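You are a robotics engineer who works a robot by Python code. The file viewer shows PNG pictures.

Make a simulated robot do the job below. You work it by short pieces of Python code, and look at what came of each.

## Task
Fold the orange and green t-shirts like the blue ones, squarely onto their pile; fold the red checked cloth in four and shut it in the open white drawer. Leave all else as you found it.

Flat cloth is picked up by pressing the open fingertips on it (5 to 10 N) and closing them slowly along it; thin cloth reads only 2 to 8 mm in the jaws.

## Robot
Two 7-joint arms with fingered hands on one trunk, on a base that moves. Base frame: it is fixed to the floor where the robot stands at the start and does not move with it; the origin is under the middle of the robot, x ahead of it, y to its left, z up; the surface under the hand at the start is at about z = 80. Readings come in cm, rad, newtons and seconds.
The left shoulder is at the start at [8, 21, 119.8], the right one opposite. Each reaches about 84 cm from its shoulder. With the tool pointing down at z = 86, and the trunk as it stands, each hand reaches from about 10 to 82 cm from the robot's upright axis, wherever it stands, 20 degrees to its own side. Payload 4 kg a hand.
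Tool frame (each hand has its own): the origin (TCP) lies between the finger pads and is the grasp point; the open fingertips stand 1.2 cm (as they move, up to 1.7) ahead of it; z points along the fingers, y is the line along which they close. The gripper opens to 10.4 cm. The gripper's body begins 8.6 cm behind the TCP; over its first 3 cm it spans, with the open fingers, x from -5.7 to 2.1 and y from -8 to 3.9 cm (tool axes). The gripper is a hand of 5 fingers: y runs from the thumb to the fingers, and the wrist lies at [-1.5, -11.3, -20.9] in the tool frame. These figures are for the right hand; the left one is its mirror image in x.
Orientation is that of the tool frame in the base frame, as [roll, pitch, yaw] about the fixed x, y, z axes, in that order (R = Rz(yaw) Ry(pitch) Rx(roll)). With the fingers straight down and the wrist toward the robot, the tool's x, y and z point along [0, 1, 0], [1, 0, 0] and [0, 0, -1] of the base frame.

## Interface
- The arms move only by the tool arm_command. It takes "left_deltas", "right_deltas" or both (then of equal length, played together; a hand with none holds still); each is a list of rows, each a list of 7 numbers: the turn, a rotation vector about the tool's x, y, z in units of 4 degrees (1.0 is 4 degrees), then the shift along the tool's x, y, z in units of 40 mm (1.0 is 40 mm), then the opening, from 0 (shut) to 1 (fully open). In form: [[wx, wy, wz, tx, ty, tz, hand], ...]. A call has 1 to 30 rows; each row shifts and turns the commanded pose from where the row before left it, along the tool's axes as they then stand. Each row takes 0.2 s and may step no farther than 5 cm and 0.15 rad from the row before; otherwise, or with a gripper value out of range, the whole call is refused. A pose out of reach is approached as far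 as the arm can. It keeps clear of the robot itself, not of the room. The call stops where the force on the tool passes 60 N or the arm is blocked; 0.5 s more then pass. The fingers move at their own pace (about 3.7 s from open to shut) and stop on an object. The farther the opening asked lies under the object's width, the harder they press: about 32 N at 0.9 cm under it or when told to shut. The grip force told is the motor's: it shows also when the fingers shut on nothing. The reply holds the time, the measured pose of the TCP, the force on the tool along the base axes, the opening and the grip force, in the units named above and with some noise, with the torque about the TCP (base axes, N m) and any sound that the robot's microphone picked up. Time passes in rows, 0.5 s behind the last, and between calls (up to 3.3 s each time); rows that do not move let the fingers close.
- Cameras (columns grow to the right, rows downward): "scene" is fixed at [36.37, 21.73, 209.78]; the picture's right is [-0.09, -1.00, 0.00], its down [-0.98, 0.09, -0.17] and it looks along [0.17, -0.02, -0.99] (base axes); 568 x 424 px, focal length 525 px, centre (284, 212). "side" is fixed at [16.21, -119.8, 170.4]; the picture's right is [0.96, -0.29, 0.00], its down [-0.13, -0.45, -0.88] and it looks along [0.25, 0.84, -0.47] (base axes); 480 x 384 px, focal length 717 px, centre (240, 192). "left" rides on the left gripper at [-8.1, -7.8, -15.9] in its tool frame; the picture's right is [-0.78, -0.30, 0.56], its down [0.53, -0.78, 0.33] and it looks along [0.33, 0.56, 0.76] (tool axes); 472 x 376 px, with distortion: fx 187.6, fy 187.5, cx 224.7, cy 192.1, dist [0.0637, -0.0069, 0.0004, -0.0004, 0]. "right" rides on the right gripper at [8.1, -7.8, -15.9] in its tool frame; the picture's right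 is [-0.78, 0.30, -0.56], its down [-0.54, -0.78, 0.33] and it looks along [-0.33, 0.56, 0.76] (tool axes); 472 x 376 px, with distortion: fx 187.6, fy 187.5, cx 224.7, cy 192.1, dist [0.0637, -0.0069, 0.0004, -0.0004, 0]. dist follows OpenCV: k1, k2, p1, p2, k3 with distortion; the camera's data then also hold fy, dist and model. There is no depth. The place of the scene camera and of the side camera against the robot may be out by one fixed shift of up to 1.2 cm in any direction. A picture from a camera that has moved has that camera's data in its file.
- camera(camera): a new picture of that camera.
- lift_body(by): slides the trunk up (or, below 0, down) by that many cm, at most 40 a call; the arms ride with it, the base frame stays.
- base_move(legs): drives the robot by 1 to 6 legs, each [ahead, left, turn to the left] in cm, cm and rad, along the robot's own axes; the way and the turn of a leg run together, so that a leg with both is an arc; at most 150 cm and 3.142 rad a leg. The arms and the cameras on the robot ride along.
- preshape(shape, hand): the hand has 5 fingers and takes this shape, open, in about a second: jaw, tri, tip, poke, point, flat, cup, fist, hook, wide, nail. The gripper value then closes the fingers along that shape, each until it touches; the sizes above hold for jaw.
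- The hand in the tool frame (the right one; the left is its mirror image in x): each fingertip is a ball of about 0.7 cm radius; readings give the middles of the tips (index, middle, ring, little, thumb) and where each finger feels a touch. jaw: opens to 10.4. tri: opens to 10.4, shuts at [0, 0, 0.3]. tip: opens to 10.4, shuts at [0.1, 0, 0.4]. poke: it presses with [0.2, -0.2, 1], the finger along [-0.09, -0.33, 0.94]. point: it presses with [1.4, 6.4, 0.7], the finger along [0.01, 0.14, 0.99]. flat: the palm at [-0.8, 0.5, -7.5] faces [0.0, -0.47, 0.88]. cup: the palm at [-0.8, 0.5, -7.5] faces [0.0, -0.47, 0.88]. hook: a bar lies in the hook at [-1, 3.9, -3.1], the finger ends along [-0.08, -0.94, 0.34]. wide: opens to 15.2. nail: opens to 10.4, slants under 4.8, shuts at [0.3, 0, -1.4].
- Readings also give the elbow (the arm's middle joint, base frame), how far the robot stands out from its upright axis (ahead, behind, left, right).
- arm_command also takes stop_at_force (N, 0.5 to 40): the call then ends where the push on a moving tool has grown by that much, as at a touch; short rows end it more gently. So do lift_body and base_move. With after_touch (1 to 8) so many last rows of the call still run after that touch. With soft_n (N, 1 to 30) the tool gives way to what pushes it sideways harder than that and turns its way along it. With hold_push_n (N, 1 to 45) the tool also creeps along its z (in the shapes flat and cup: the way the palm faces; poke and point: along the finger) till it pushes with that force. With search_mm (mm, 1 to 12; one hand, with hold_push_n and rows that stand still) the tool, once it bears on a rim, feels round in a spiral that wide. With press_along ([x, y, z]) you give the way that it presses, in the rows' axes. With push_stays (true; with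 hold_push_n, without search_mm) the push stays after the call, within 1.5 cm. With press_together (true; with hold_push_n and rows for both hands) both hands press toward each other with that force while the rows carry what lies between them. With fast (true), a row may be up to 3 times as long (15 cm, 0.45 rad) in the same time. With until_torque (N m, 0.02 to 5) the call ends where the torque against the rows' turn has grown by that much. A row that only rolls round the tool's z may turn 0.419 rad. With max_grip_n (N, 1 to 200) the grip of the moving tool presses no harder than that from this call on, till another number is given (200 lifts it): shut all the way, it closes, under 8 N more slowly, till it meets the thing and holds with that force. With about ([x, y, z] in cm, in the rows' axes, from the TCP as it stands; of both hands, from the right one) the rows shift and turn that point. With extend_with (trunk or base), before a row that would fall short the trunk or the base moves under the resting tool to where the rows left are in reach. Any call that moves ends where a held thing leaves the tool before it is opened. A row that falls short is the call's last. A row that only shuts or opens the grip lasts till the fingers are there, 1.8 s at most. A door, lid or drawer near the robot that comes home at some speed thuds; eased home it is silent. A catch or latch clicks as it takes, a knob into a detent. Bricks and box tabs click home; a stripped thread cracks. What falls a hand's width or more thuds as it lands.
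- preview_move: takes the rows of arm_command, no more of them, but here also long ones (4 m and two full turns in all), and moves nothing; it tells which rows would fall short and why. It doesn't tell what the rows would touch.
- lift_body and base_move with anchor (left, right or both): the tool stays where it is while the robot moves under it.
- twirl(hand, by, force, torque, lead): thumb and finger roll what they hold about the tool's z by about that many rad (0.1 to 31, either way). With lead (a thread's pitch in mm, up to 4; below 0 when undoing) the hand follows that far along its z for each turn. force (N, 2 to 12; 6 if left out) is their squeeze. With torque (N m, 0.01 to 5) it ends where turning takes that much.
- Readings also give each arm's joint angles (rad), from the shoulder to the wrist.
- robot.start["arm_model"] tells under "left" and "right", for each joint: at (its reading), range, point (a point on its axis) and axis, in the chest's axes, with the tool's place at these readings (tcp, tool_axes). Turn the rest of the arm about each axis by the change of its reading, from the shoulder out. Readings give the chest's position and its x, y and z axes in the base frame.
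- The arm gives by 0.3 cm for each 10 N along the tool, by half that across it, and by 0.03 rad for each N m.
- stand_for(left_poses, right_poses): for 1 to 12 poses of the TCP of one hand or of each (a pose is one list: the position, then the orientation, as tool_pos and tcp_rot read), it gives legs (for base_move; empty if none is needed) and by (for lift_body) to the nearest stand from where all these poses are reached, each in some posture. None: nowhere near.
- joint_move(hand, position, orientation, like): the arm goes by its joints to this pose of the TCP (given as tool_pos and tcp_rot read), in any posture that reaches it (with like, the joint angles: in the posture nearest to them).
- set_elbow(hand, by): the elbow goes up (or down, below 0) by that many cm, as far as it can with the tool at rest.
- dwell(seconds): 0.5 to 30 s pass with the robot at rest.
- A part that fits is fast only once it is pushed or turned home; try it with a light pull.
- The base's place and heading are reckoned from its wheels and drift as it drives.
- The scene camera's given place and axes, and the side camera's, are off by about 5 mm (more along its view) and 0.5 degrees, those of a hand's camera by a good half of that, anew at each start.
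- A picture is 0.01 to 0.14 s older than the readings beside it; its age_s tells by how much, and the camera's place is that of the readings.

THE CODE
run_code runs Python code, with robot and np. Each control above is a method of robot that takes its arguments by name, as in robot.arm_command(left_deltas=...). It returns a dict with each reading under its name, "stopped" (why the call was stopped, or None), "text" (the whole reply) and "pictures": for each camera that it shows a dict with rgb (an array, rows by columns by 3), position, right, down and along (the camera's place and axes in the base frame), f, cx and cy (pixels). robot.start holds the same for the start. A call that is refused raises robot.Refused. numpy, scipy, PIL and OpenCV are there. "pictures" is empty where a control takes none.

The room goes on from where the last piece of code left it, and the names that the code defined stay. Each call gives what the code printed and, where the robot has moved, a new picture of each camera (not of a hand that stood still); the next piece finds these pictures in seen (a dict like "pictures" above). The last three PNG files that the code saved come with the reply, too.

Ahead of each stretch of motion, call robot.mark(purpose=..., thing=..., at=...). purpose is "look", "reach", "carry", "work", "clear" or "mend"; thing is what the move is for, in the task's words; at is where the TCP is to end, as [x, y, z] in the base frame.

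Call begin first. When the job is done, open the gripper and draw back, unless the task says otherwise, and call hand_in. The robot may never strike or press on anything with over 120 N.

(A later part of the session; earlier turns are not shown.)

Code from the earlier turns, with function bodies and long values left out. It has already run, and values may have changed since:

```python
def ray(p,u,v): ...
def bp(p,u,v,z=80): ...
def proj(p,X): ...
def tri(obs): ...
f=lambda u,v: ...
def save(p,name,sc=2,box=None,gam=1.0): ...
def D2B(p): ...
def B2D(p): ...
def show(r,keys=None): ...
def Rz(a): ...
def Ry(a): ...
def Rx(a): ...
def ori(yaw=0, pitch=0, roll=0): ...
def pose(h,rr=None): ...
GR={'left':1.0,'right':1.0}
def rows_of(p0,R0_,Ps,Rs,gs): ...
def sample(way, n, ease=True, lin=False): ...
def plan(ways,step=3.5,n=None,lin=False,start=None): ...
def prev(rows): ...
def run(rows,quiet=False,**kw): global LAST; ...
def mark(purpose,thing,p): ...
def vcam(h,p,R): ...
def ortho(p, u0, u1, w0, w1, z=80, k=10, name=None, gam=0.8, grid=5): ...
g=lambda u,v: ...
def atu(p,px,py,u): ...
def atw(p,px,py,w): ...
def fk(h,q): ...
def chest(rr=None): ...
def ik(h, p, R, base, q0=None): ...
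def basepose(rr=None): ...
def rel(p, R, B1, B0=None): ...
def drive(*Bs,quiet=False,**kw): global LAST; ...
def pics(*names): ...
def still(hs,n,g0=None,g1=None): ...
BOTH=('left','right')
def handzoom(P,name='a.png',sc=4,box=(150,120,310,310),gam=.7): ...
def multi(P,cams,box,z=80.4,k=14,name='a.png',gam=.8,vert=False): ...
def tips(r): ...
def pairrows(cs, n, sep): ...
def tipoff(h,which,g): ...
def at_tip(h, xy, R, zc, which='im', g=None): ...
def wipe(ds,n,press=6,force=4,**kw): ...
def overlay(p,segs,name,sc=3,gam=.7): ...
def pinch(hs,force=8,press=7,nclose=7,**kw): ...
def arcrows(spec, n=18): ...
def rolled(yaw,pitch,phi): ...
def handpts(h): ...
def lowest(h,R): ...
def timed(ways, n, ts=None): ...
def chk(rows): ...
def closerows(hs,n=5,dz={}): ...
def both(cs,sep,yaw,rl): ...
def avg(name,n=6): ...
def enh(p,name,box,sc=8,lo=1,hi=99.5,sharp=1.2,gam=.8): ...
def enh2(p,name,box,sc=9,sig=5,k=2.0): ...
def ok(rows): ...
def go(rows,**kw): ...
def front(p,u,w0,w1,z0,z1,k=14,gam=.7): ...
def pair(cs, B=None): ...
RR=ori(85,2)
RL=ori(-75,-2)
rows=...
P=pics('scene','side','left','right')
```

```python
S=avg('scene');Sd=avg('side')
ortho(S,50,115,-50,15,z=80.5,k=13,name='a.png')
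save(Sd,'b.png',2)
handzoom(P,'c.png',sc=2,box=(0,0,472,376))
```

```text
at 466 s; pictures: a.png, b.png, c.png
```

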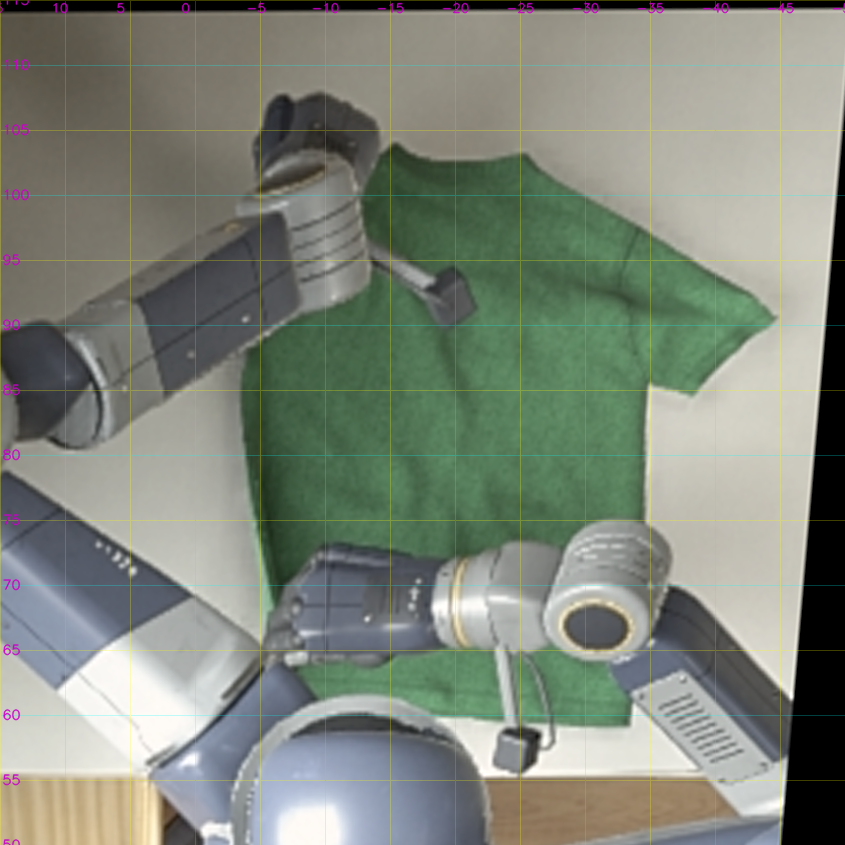

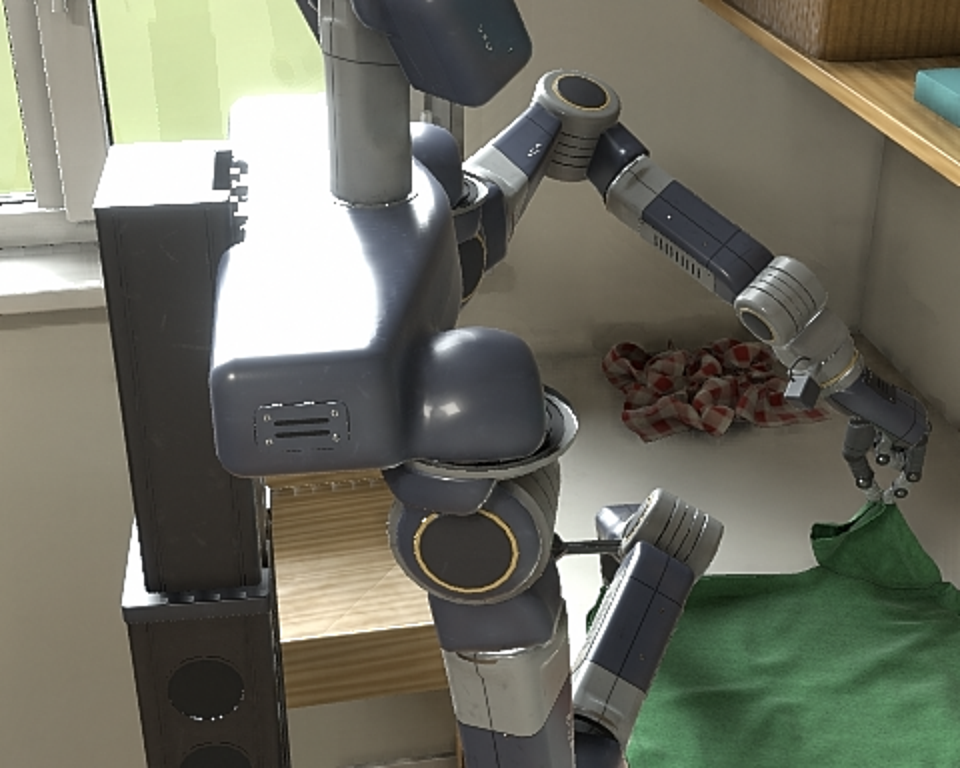

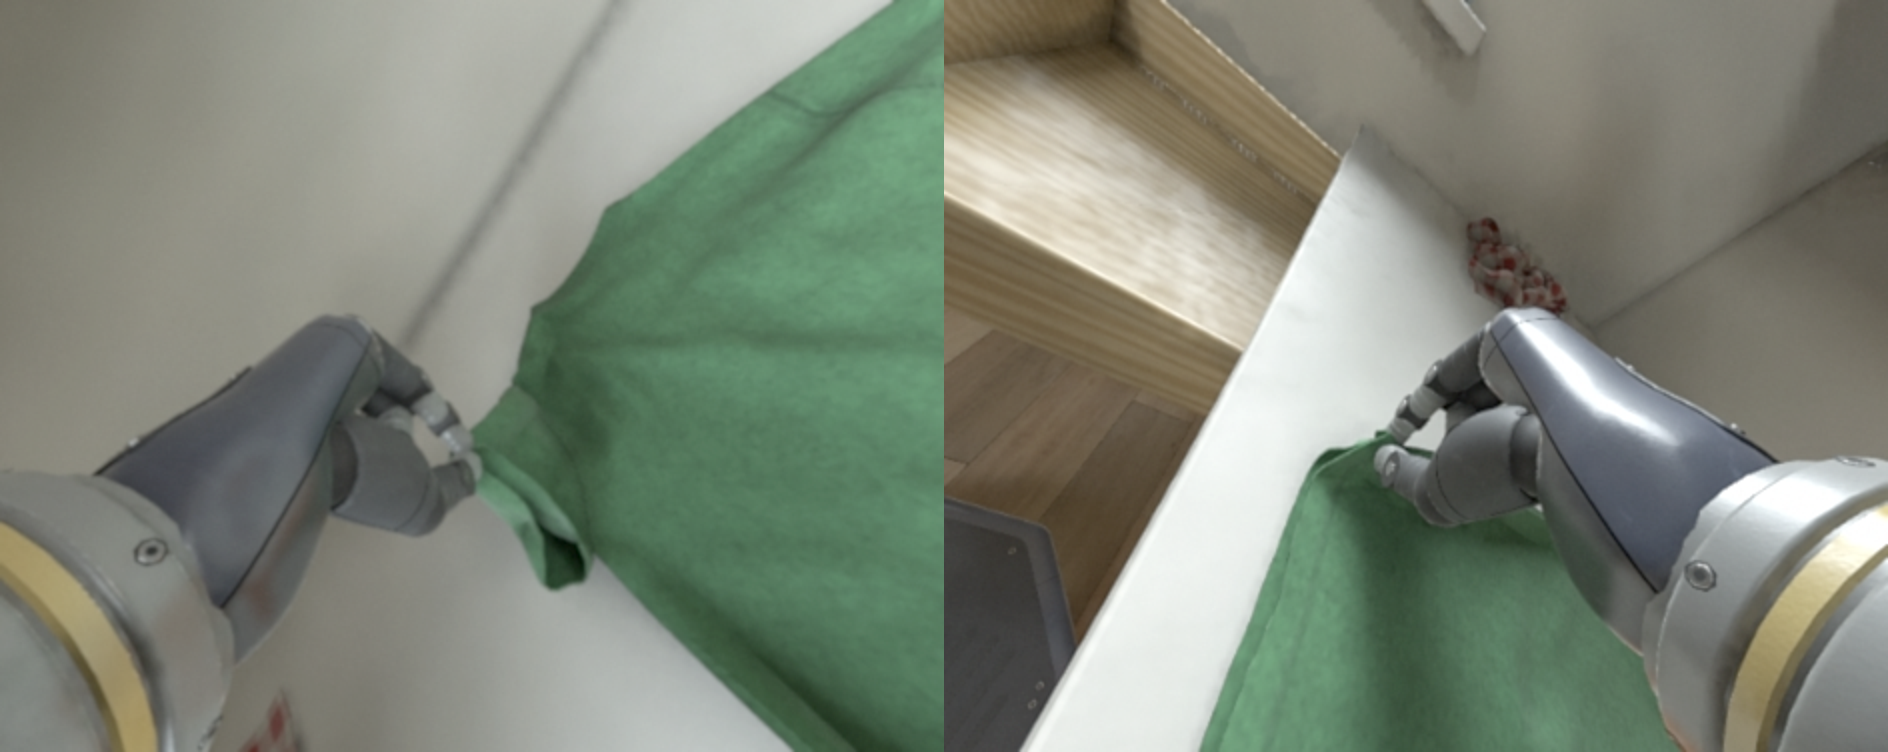

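```python
mark('work','green t-shirt',(91.5,-22.5,85.5))
ways={'left':[((91.7,-10,94),ori(-10,2,8)),((91.5,-17.5,91.5),ori(3,2,15)),((91.3,-22.3,85.8),ori(12,2,22))],
      'right':[((63.6,-8.2,84.2),ori(84,24)),((63.6,-10.2,83.6),ori(84,34)),((63.6,-11.7,82.8),ori(84,42))]}
rows=timed(ways,15)
r=go(rows)
S=avg('scene');Sd=avg('side');P=pics('left','right')
ortho(S,50,115,-50,15,z=80.5,k=13,name='a.png')
save(Sd,'b.png',2)
handzoom(P,'c.png',sc=2,box=(0,0,472,376))
```

```text
stopped None t 469.7 base [33.8, -23.39, -0.163] chest [33.93, -23.61, 119.81] out [60.0, 27.0, 28.0, 30.0]
left D [ 91.4  -22.37  85.72] rot [3.106, -0.387, 1.694] F [-0.6, 0.5, -0.7] w 1.11 gf 9.9 elb [ 74.83  -4.05 116.9 ] q [-0.133, 1.447, -1.946, 1.073, 0.934, -1.531, 1.524]
right D [ 63.69 -11.7   82.71] rot [2.405, -0.005, 2.944] F [-1.3, -0.1, -0.3] w 0.98 gf 9.8 elb [ 32.71 -36.13  91.9 ] q [0.581, -0.325, -0.735, 1.707, 1.182, -1.374, -1.639]
at 470 s; pictures: scene, right, left, side, a.png, b.png, c.png
```

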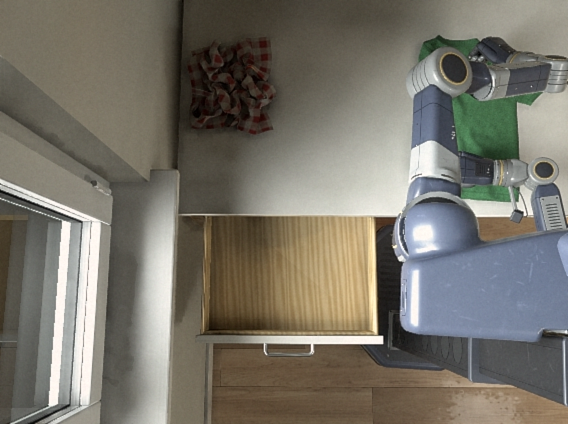

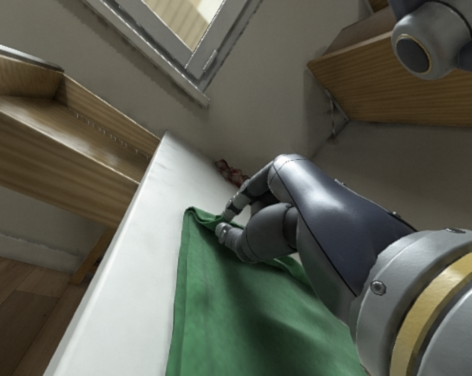

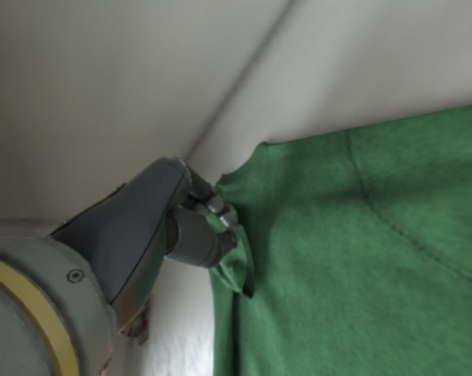

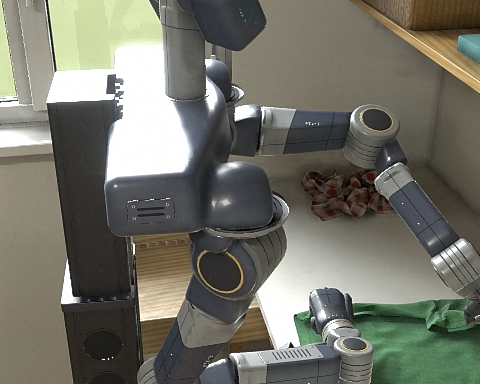

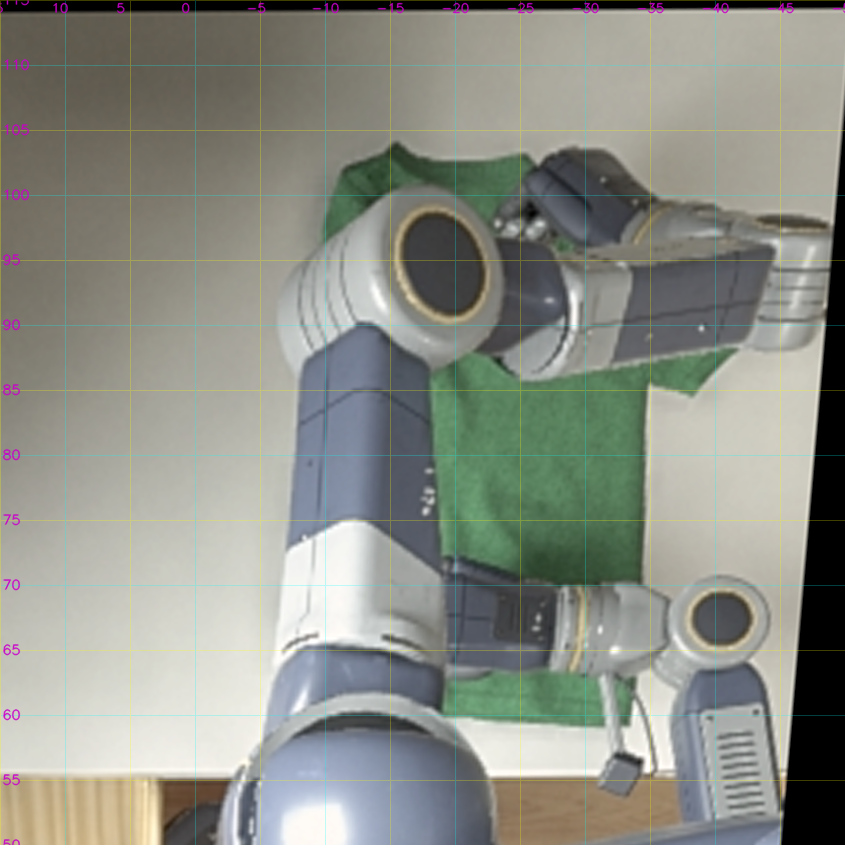

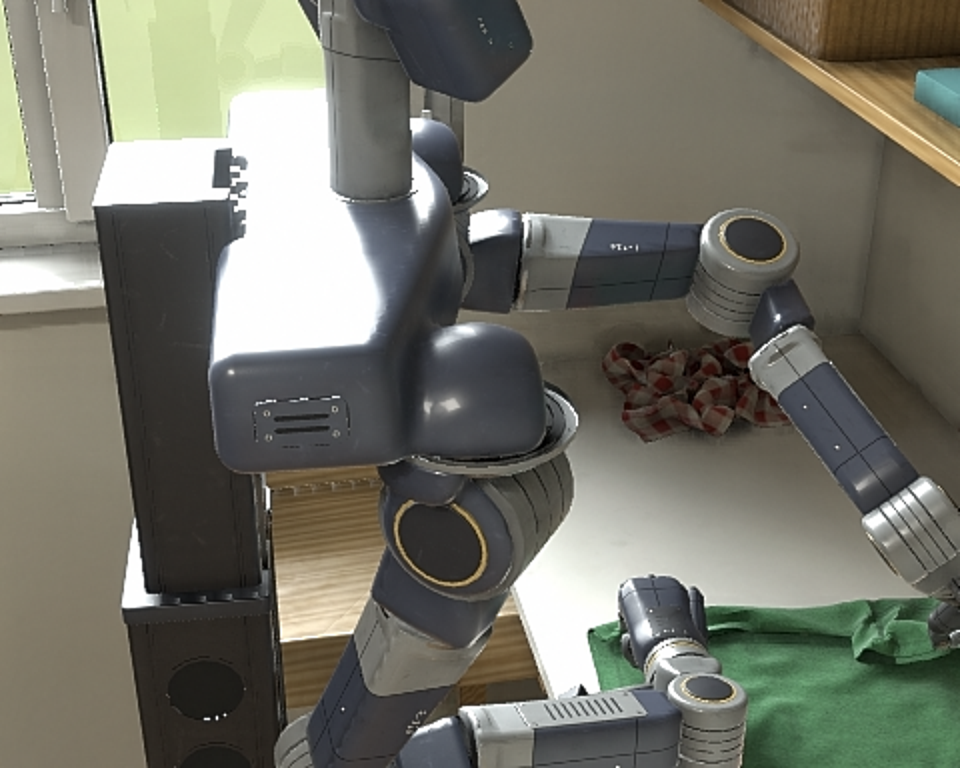

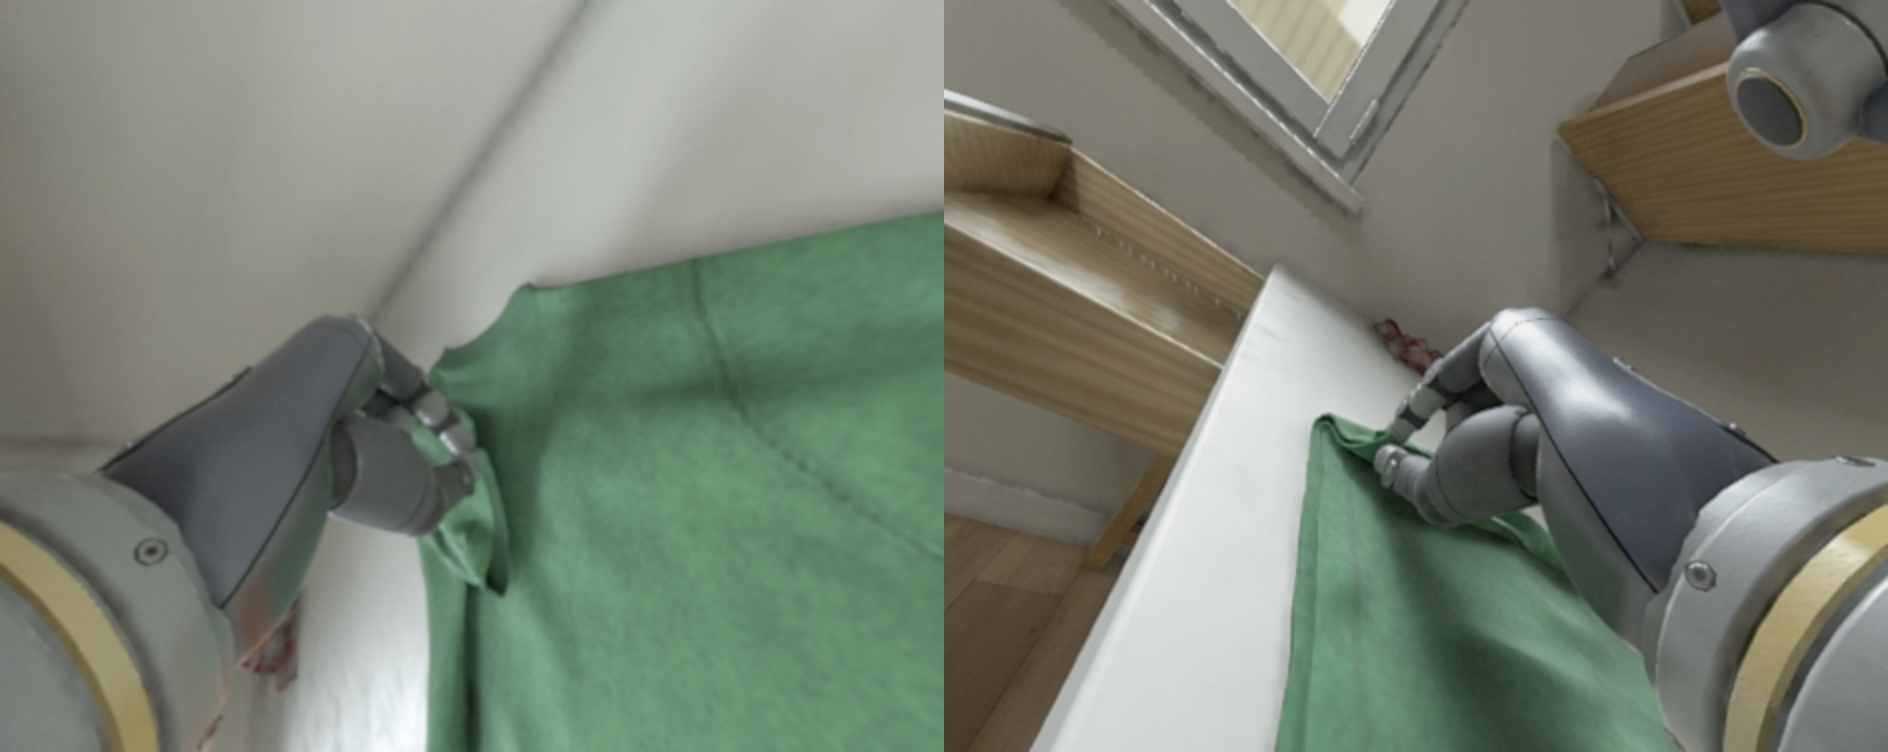

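```python
P['side']=Sd;P['scene']=S
multi(P,['left','right','side'],(54,108,-36,2),z=81,k=15,name='a.png')
save(Sd,'b.png',5,(280,270,480,370))
```

```text
at 470 s; pictures: a.png, b.png
```

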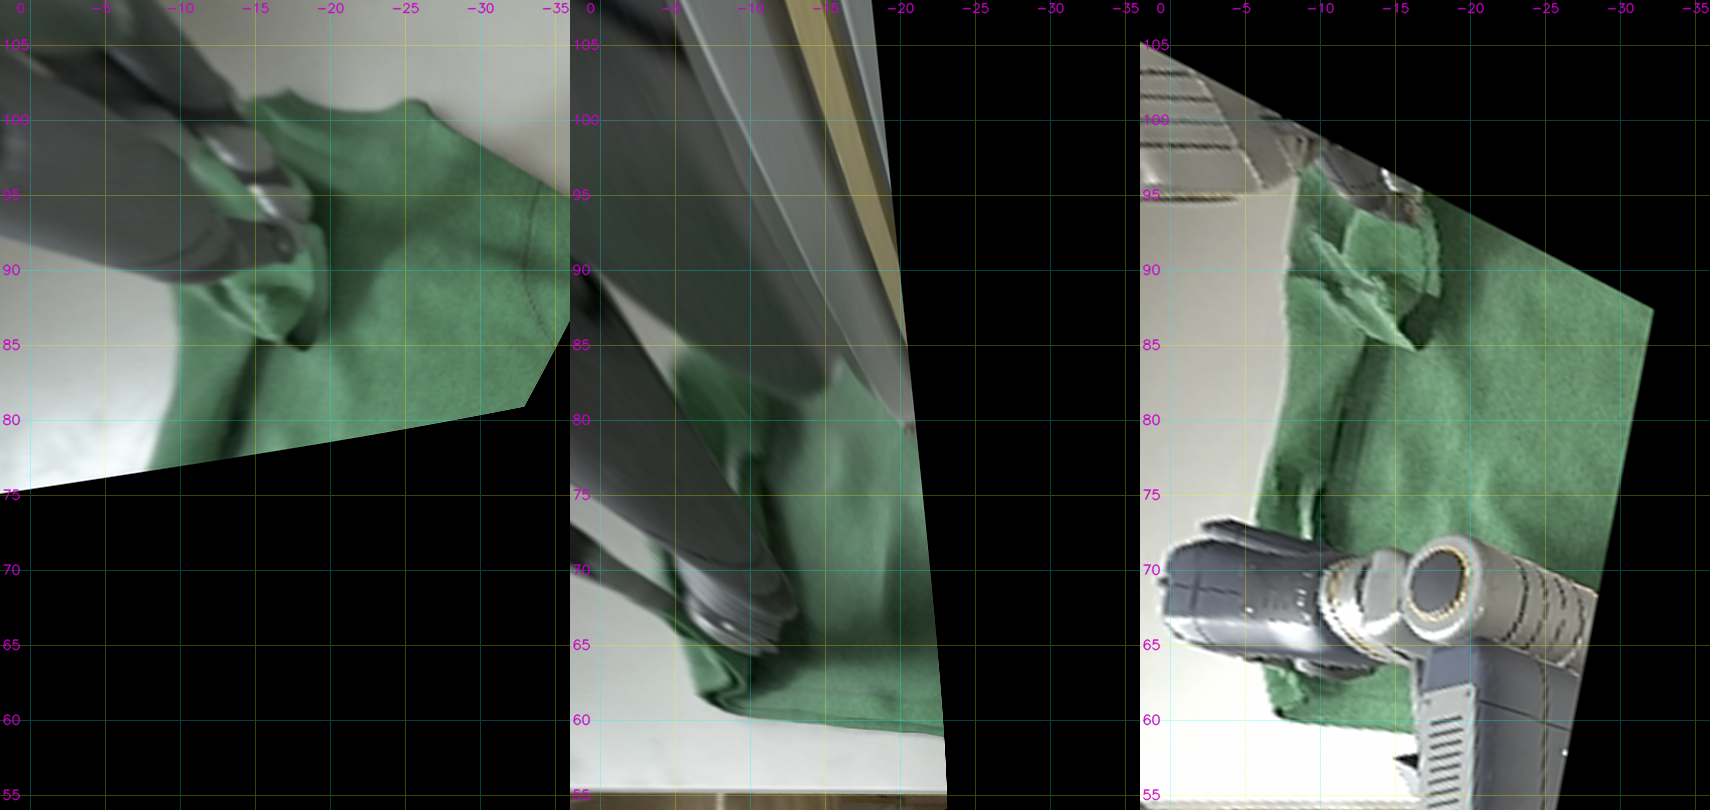

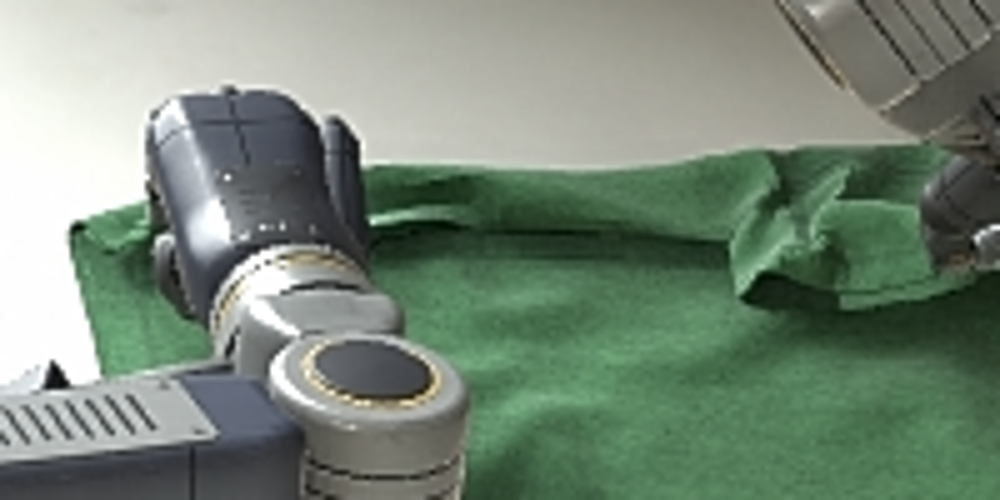

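```python
mark('work','green t-shirt',(91.3,-24.8,84.6))
ways={'left':[((91.3,-24.8,84.6),ori(14,2,26))],
      'right':[((63.0,-14.7,82.8),ori(84,42))]}
rows=timed(ways,5)
r=go(rows)
S=avg('scene');Sd=avg('side');P=pics('left','right');P['side']=Sd;P['scene']=S
multi(P,['left','right','side'],(54,108,-36,2),z=81,k=15,name='a.png')
save(Sd,'b.png',5,(280,270,480,370))
```

```text
stopped None t 471.3 base [33.8, -23.39, -0.163] chest [33.92, -23.64, 119.84] out [61.0, 27.0, 29.0, 30.0]
left D [ 91.25 -24.77  84.57] rot [3.105, -0.454, 1.74] F [0.7, 0.7, -1.8] w 1.11 gf 10.2 elb [ 73.57  -8.69 115.5 ] q [-0.297, 1.401, -1.951, 0.843, 0.977, -1.562, 1.473]
right D [ 62.97 -14.67  82.8 ] rot [2.403, 0.004, 2.943] F [-1.7, 0.3, -0.3] w 0.98 gf 10.6 elb [ 31.93 -35.3   92.4 ] q [0.579, -0.361, -0.607, 1.749, 1.187, -1.492, -1.684]
at 471 s; pictures: scene, right, left, side, a.png, b.png
```

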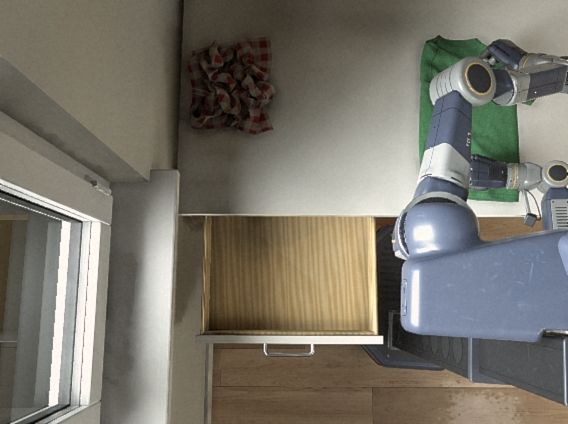

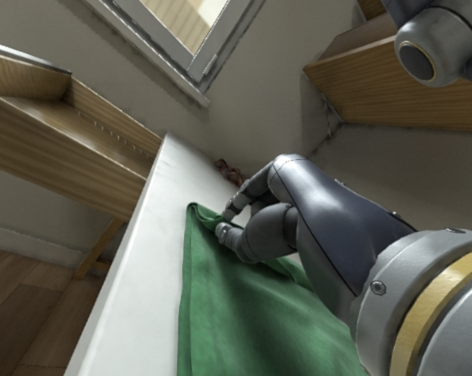

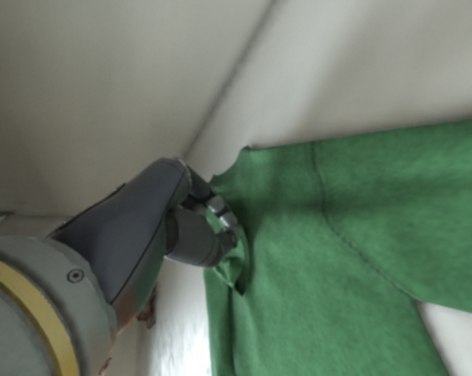

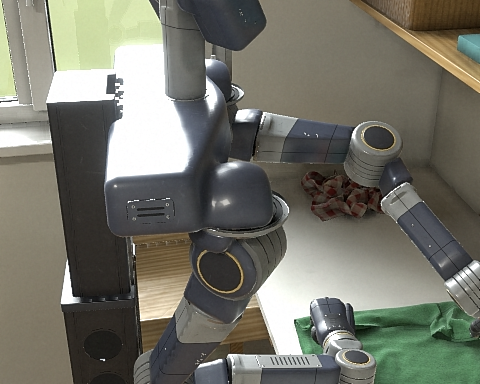

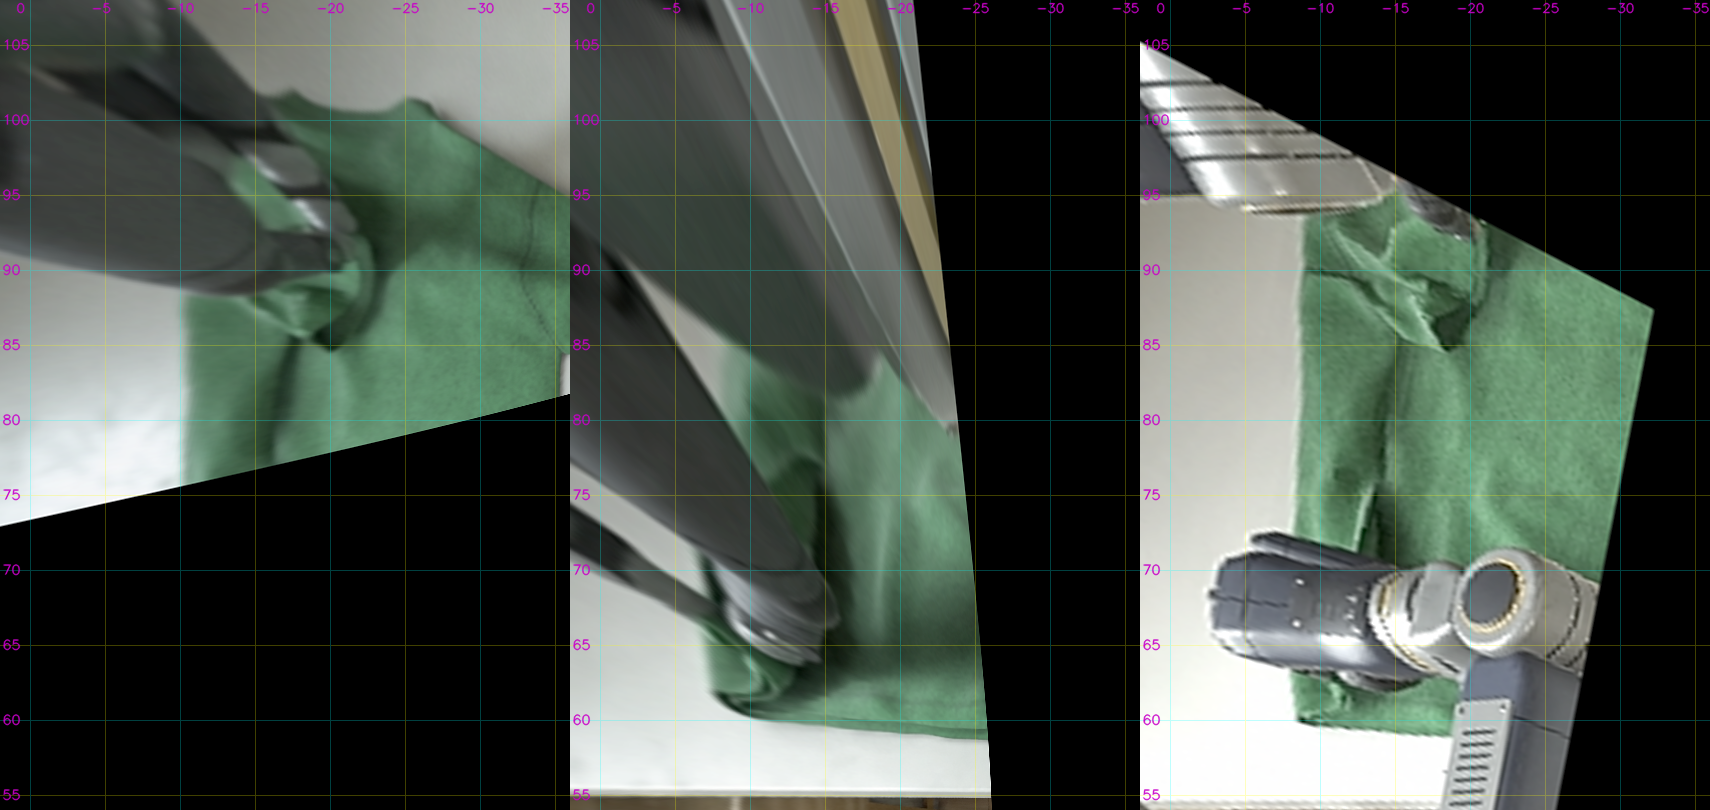

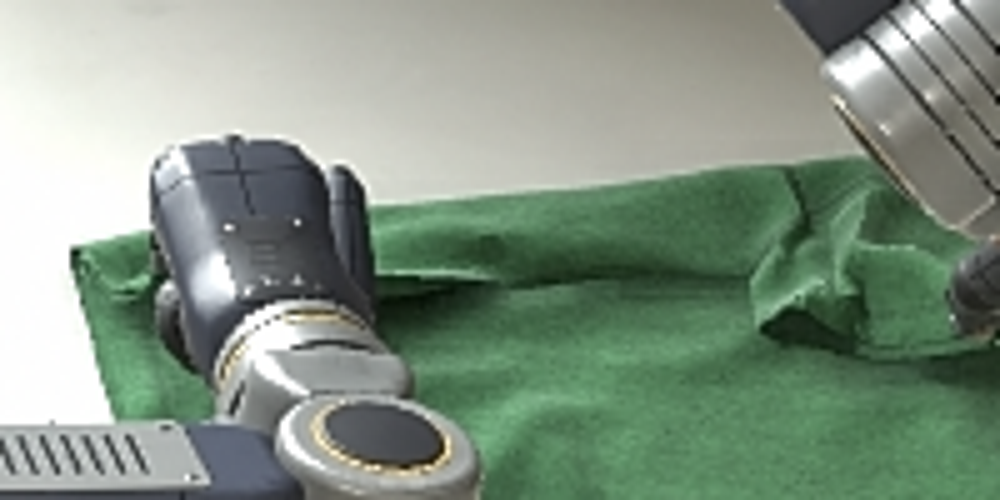

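```python
ortho(S,50,115,-50,15,z=81,k=13,name='a.png')
```

```text
at 471 s; pictures: a.png
```

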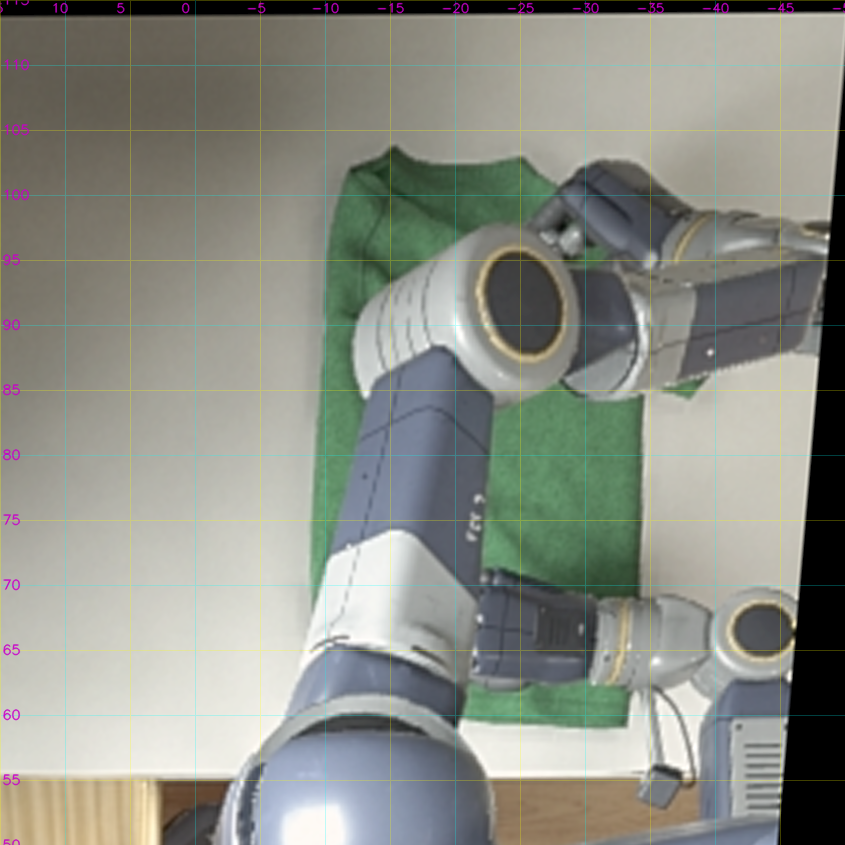

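```python
mark('work','green t-shirt',(91.2,-26.2,83.8))
rows=timed({'left':[((91.2,-26.2,83.8),ori(14,2,27))],'right':[((62.8,-16.2,82.8),ori(84,42))]},3)
for h in BOTH: rows[h]+= [[0,0,0,0,0,0,g] for g in (0.08,0.16,0.22,0.24,0.24)]
r=go(rows)
mark('clear','green t-shirt',(91,-31,88))
rows=timed({'left':[((91.1,-28.5,84.0),ori(14,2,27),.26),((91,-31,88),ori(10,2,20),.3)],'right':[((62.8,-18.7,83.2),ori(84,42),.26),((62.8,-21,87),ori(80,36),.3)]},7)
r=go(rows)
S=avg('scene');Sd=avg('side');P=pics('left','right');P['side']=Sd;P['scene']=S
multi(P,['left','right','side'],(54,108,-36,2),z=81,k=15,name='a.png')
save(Sd,'b.png',5,(280,270,480,370))
ortho(S,50,115,-50,15,z=81,k=13,name='c.png')
```

```text
stopped None t 473.6 base [33.8, -23.39, -0.163] chest [33.91, -23.65, 119.84] out [61.0, 27.0, 29.0, 30.0]
left D [ 91.17 -26.23  83.83] rot [3.1, -0.467, 1.736] F [-0.2, 1.5, -2.0] w 2.38 gf 0.0 elb [ 72.76 -10.58 114.7 ] q [-0.367, 1.374, -1.944, 0.745, 0.976, -1.553, 1.443]
right D [ 62.75 -16.24  82.81] rot [2.412, 0.003, 2.944] F [-2.3, -0.9, -1.2] w 2.56 gf 0.0 elb [ 31.91 -35.1   92.4 ] q [0.581, -0.363, -0.555, 1.766, 1.187, -1.548, -1.689]
stopped None t 475.5 base [33.8, -23.39, -0.163] chest [33.9, -23.67, 119.89] out [61.0, 27.0, 29.0, 30.0]
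left D [ 91.   -31.03  88.04] rot [3.106, -0.354, 1.656] F [-0.2, -0.1, -2.5] w 3.09 gf 0.0 elb [ 73.   -11.05 117.4 ] q [-0.379, 1.464, -1.899, 0.812, 0.998, -1.522, 1.445]
right D [ 62.76 -21.    86.98] rot [2.517, 0.0, 2.869] F [-0.2, 0.6, -1.8] w 3.15 gf 0.0 elb [ 31.56 -34.63  92.7 ] q [0.585, -0.38, -0.445, 2.009, 1.115, -1.669, -1.51]
at 475 s; pictures: scene, right, left, side, a.png, b.png, c.png
```

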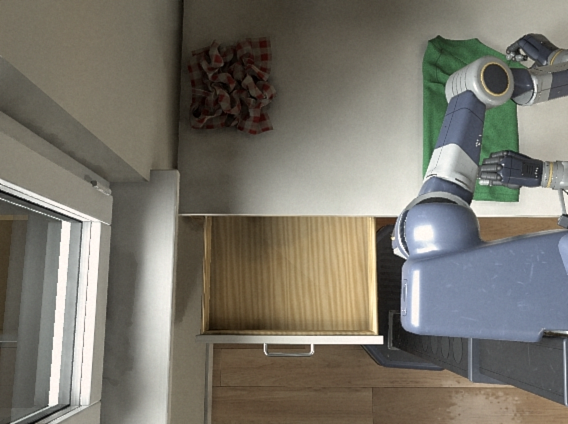

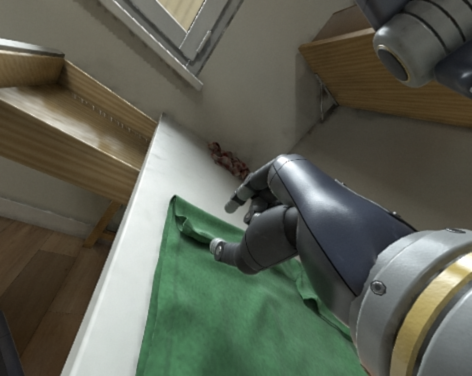

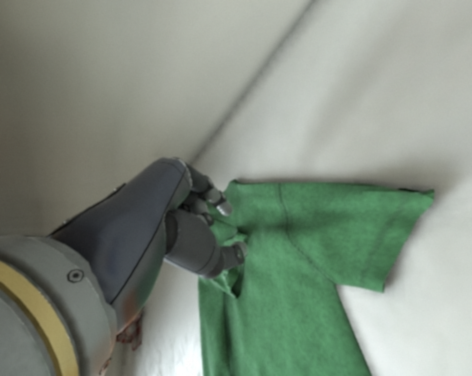

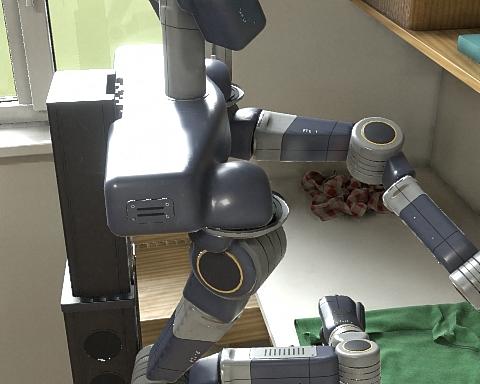

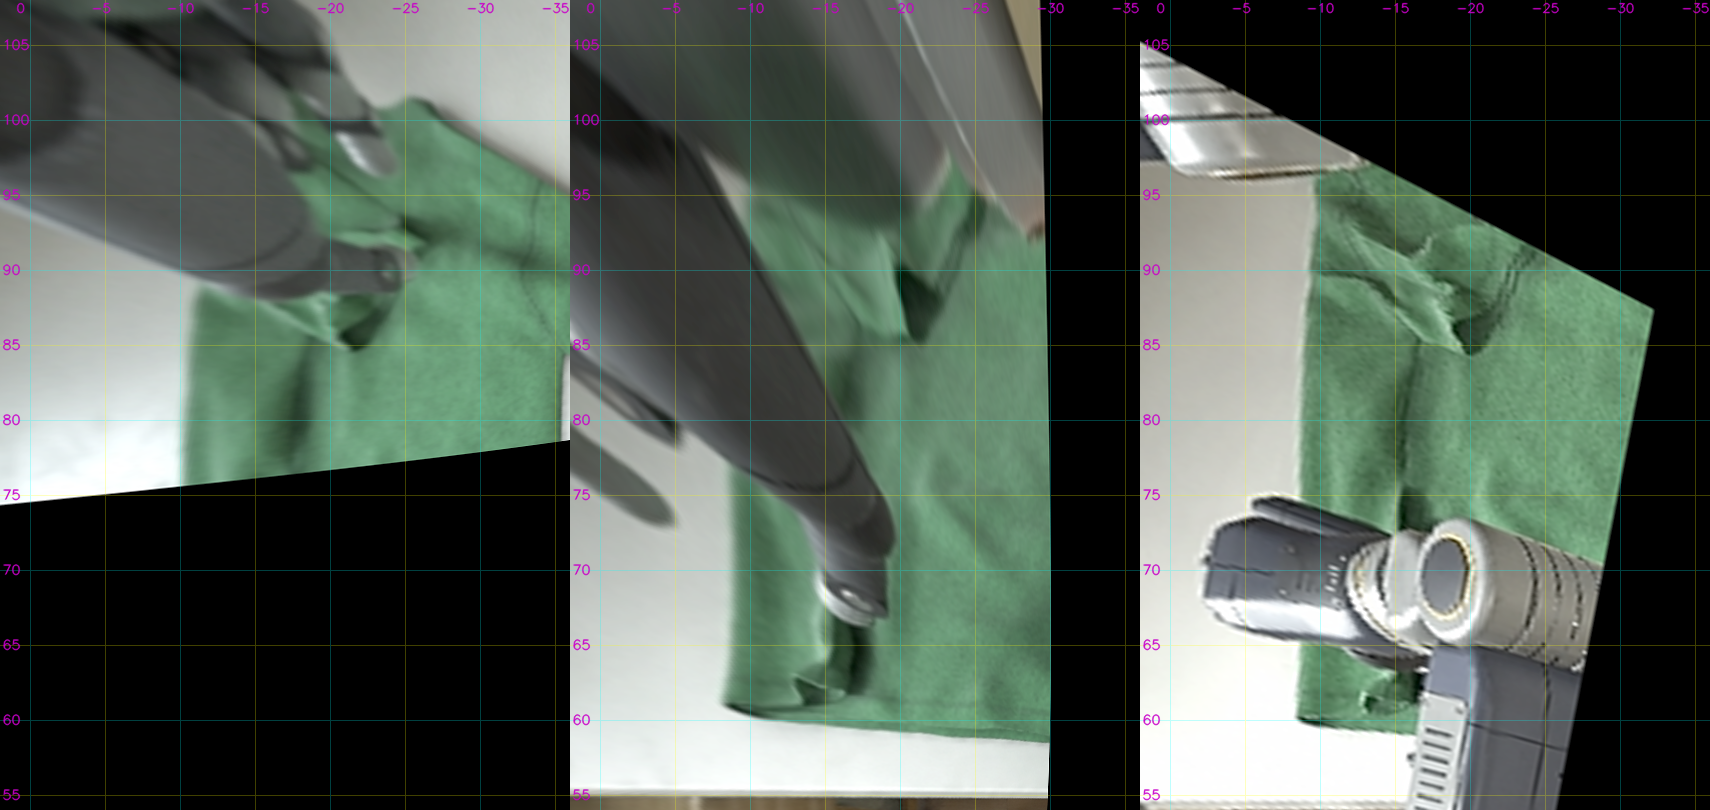

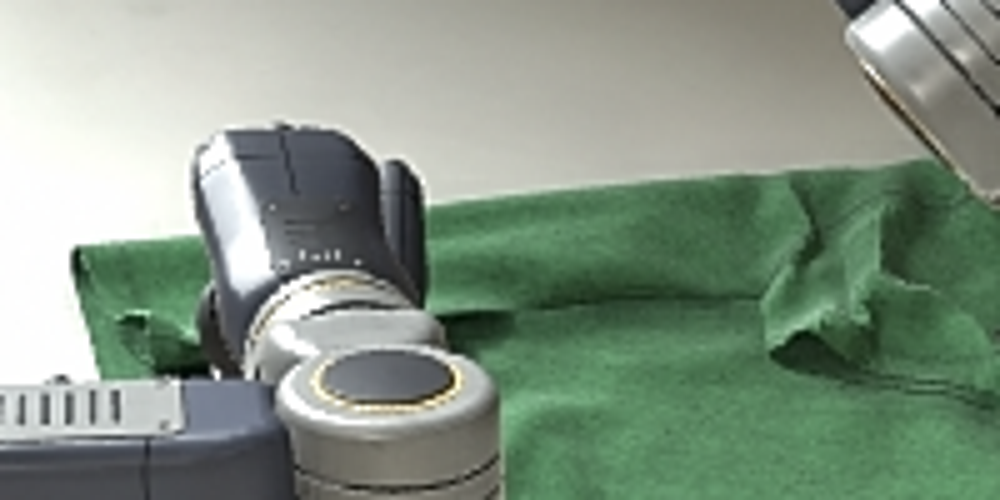

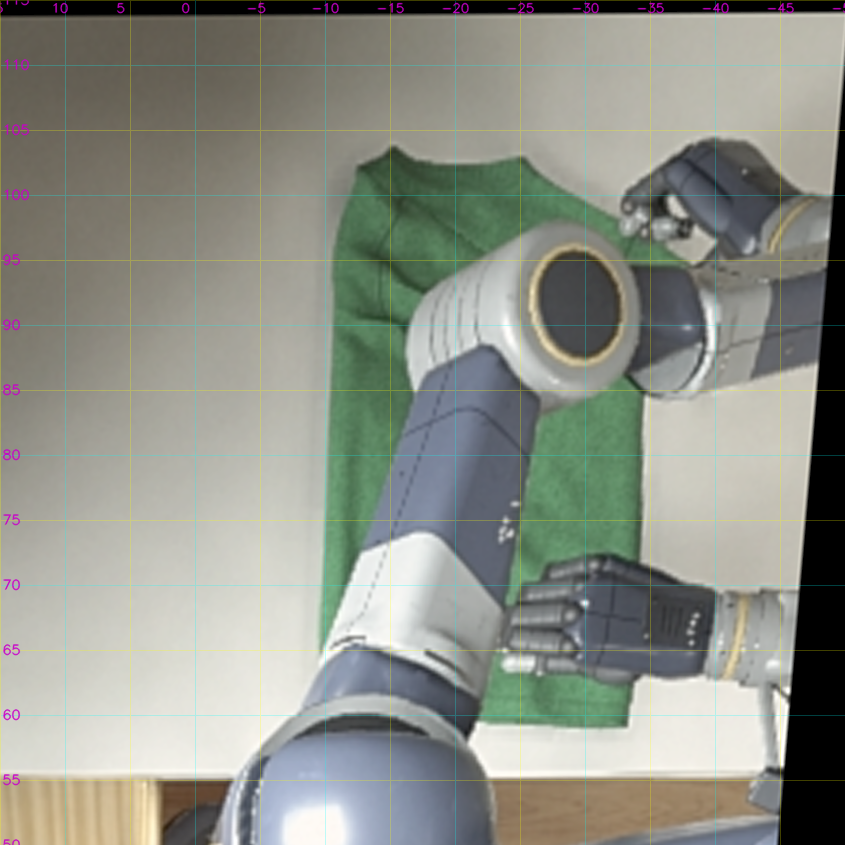

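```python
multi(P,['left','scene'],(54,108,-52,-18),z=80.4,k=18,name='a.png')
am=robot.start['arm_model']
for h in BOTH: print(h,[j['range'] for j in am[h]['joints']] if 'joints' in am[h] else am[h].keys())
```

```text
left dict_keys(['at', 'range', 'point', 'axis', 'slides', 'tcp', 'tool_axes'])
right dict_keys(['at', 'range', 'point', 'axis', 'slides', 'tcp', 'tool_axes'])
at 475 s; pictures: a.png
```

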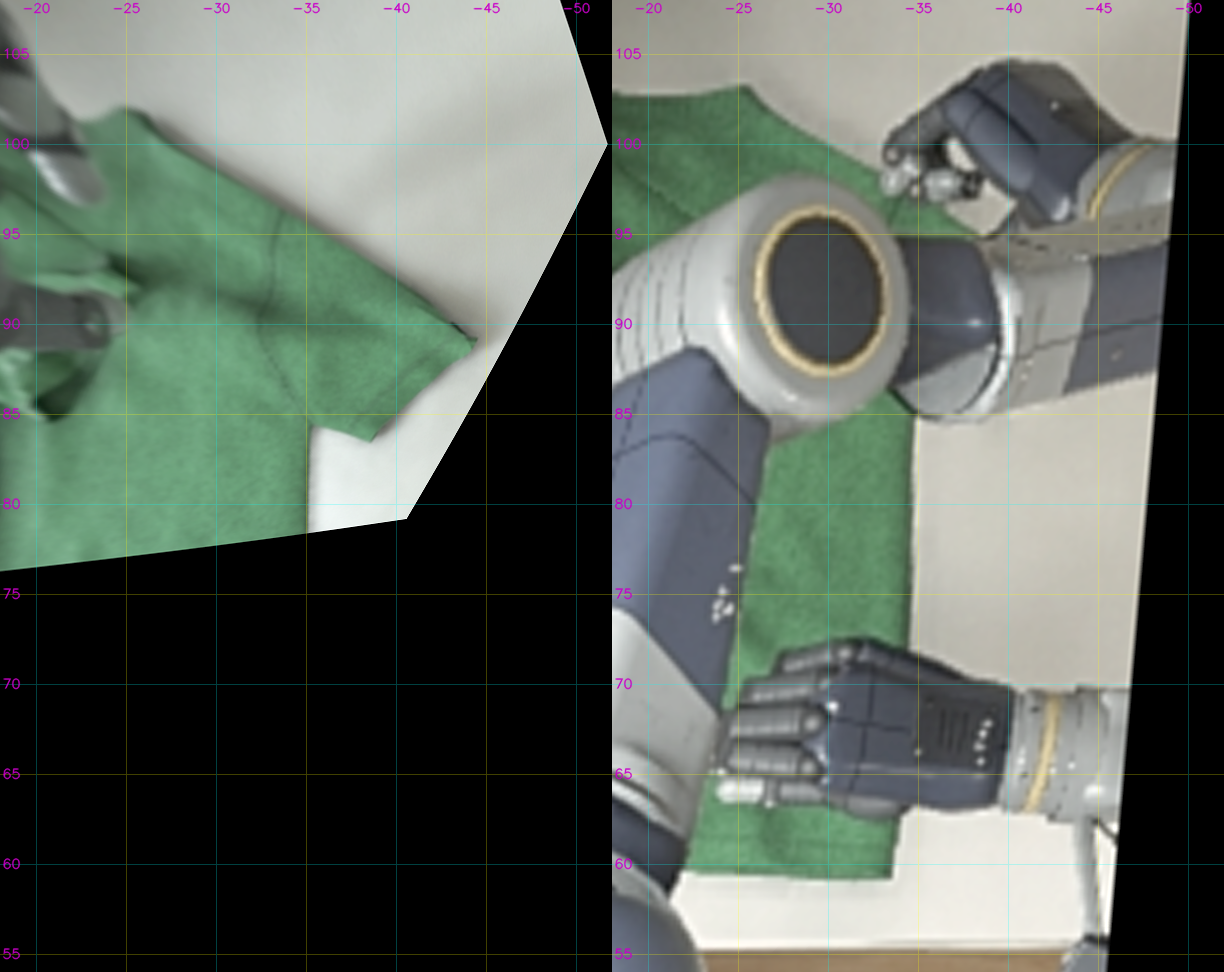

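```python
mark('reach','green t-shirt',(90,-41.9,82.6))
ways={'left':[((84,-22,94),ori(-18,4,6),.3),((70,-24,91),ori(-58,6),.3),((60.4,-32.5,82.6),ori(-88,4),.3)],
      'right':[((64,-37,91),ori(52,22),.3),((77,-45,90),ori(14,8),.3),((90,-41.9,82.6),ori(-20,2),.3)]}
rows=timed(ways,20)
r=go(rows)
S=avg('scene');P=pics('left','right');P['scene']=S
multi(P,['left','right','scene'],(54,108,-50,-14),z=80.4,k=15,name='a.png')
handzoom(P,'b.png')
tips(r)
```

```text
stopped None t 479.9 base [33.8, -23.39, -0.163] chest [33.96, -23.64, 119.84] out [60.0, 27.0, 33.0, 30.0]
left D [ 60.4  -32.66  82.53] rot [3.072, -0.004, -0.054] F [-0.1, 0.3, -0.2] w 3.09 gf 0.0 elb [ 74.94   3.2  116.3 ] q [0.115, 1.414, -2.187, 1.936, 0.463, -0.538, 1.028]
right D [ 89.9  -41.92  82.53] rot [3.112, -0.002, 1.119] F [0.2, 0.6, -0.2] w 3.15 gf 0.0 elb [ 50.96 -45.12  91.3 ] q [0.211, 0.374, -0.459, 1.58, -0.178, -1.332, 0.546]
['left_fingertips: [[-0.16, 2.3, 0.36], [0.82, -0.38, -4.75], [2.55, -0.69, -5.52], [3.57, -0.89, -6.25], [0.04, -2.33, 0.36]]', 'right_fingertips: [[0.07, 2.21, 0.42], [-0.81, -0.42, -4.68], [-2.42, -0.72, -5.55], [-3.56, -0.82, -6.18], [0.02, -2.31, 0.36]]']
at 480 s; pictures: scene, right, left, side, a.png, b.png
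```

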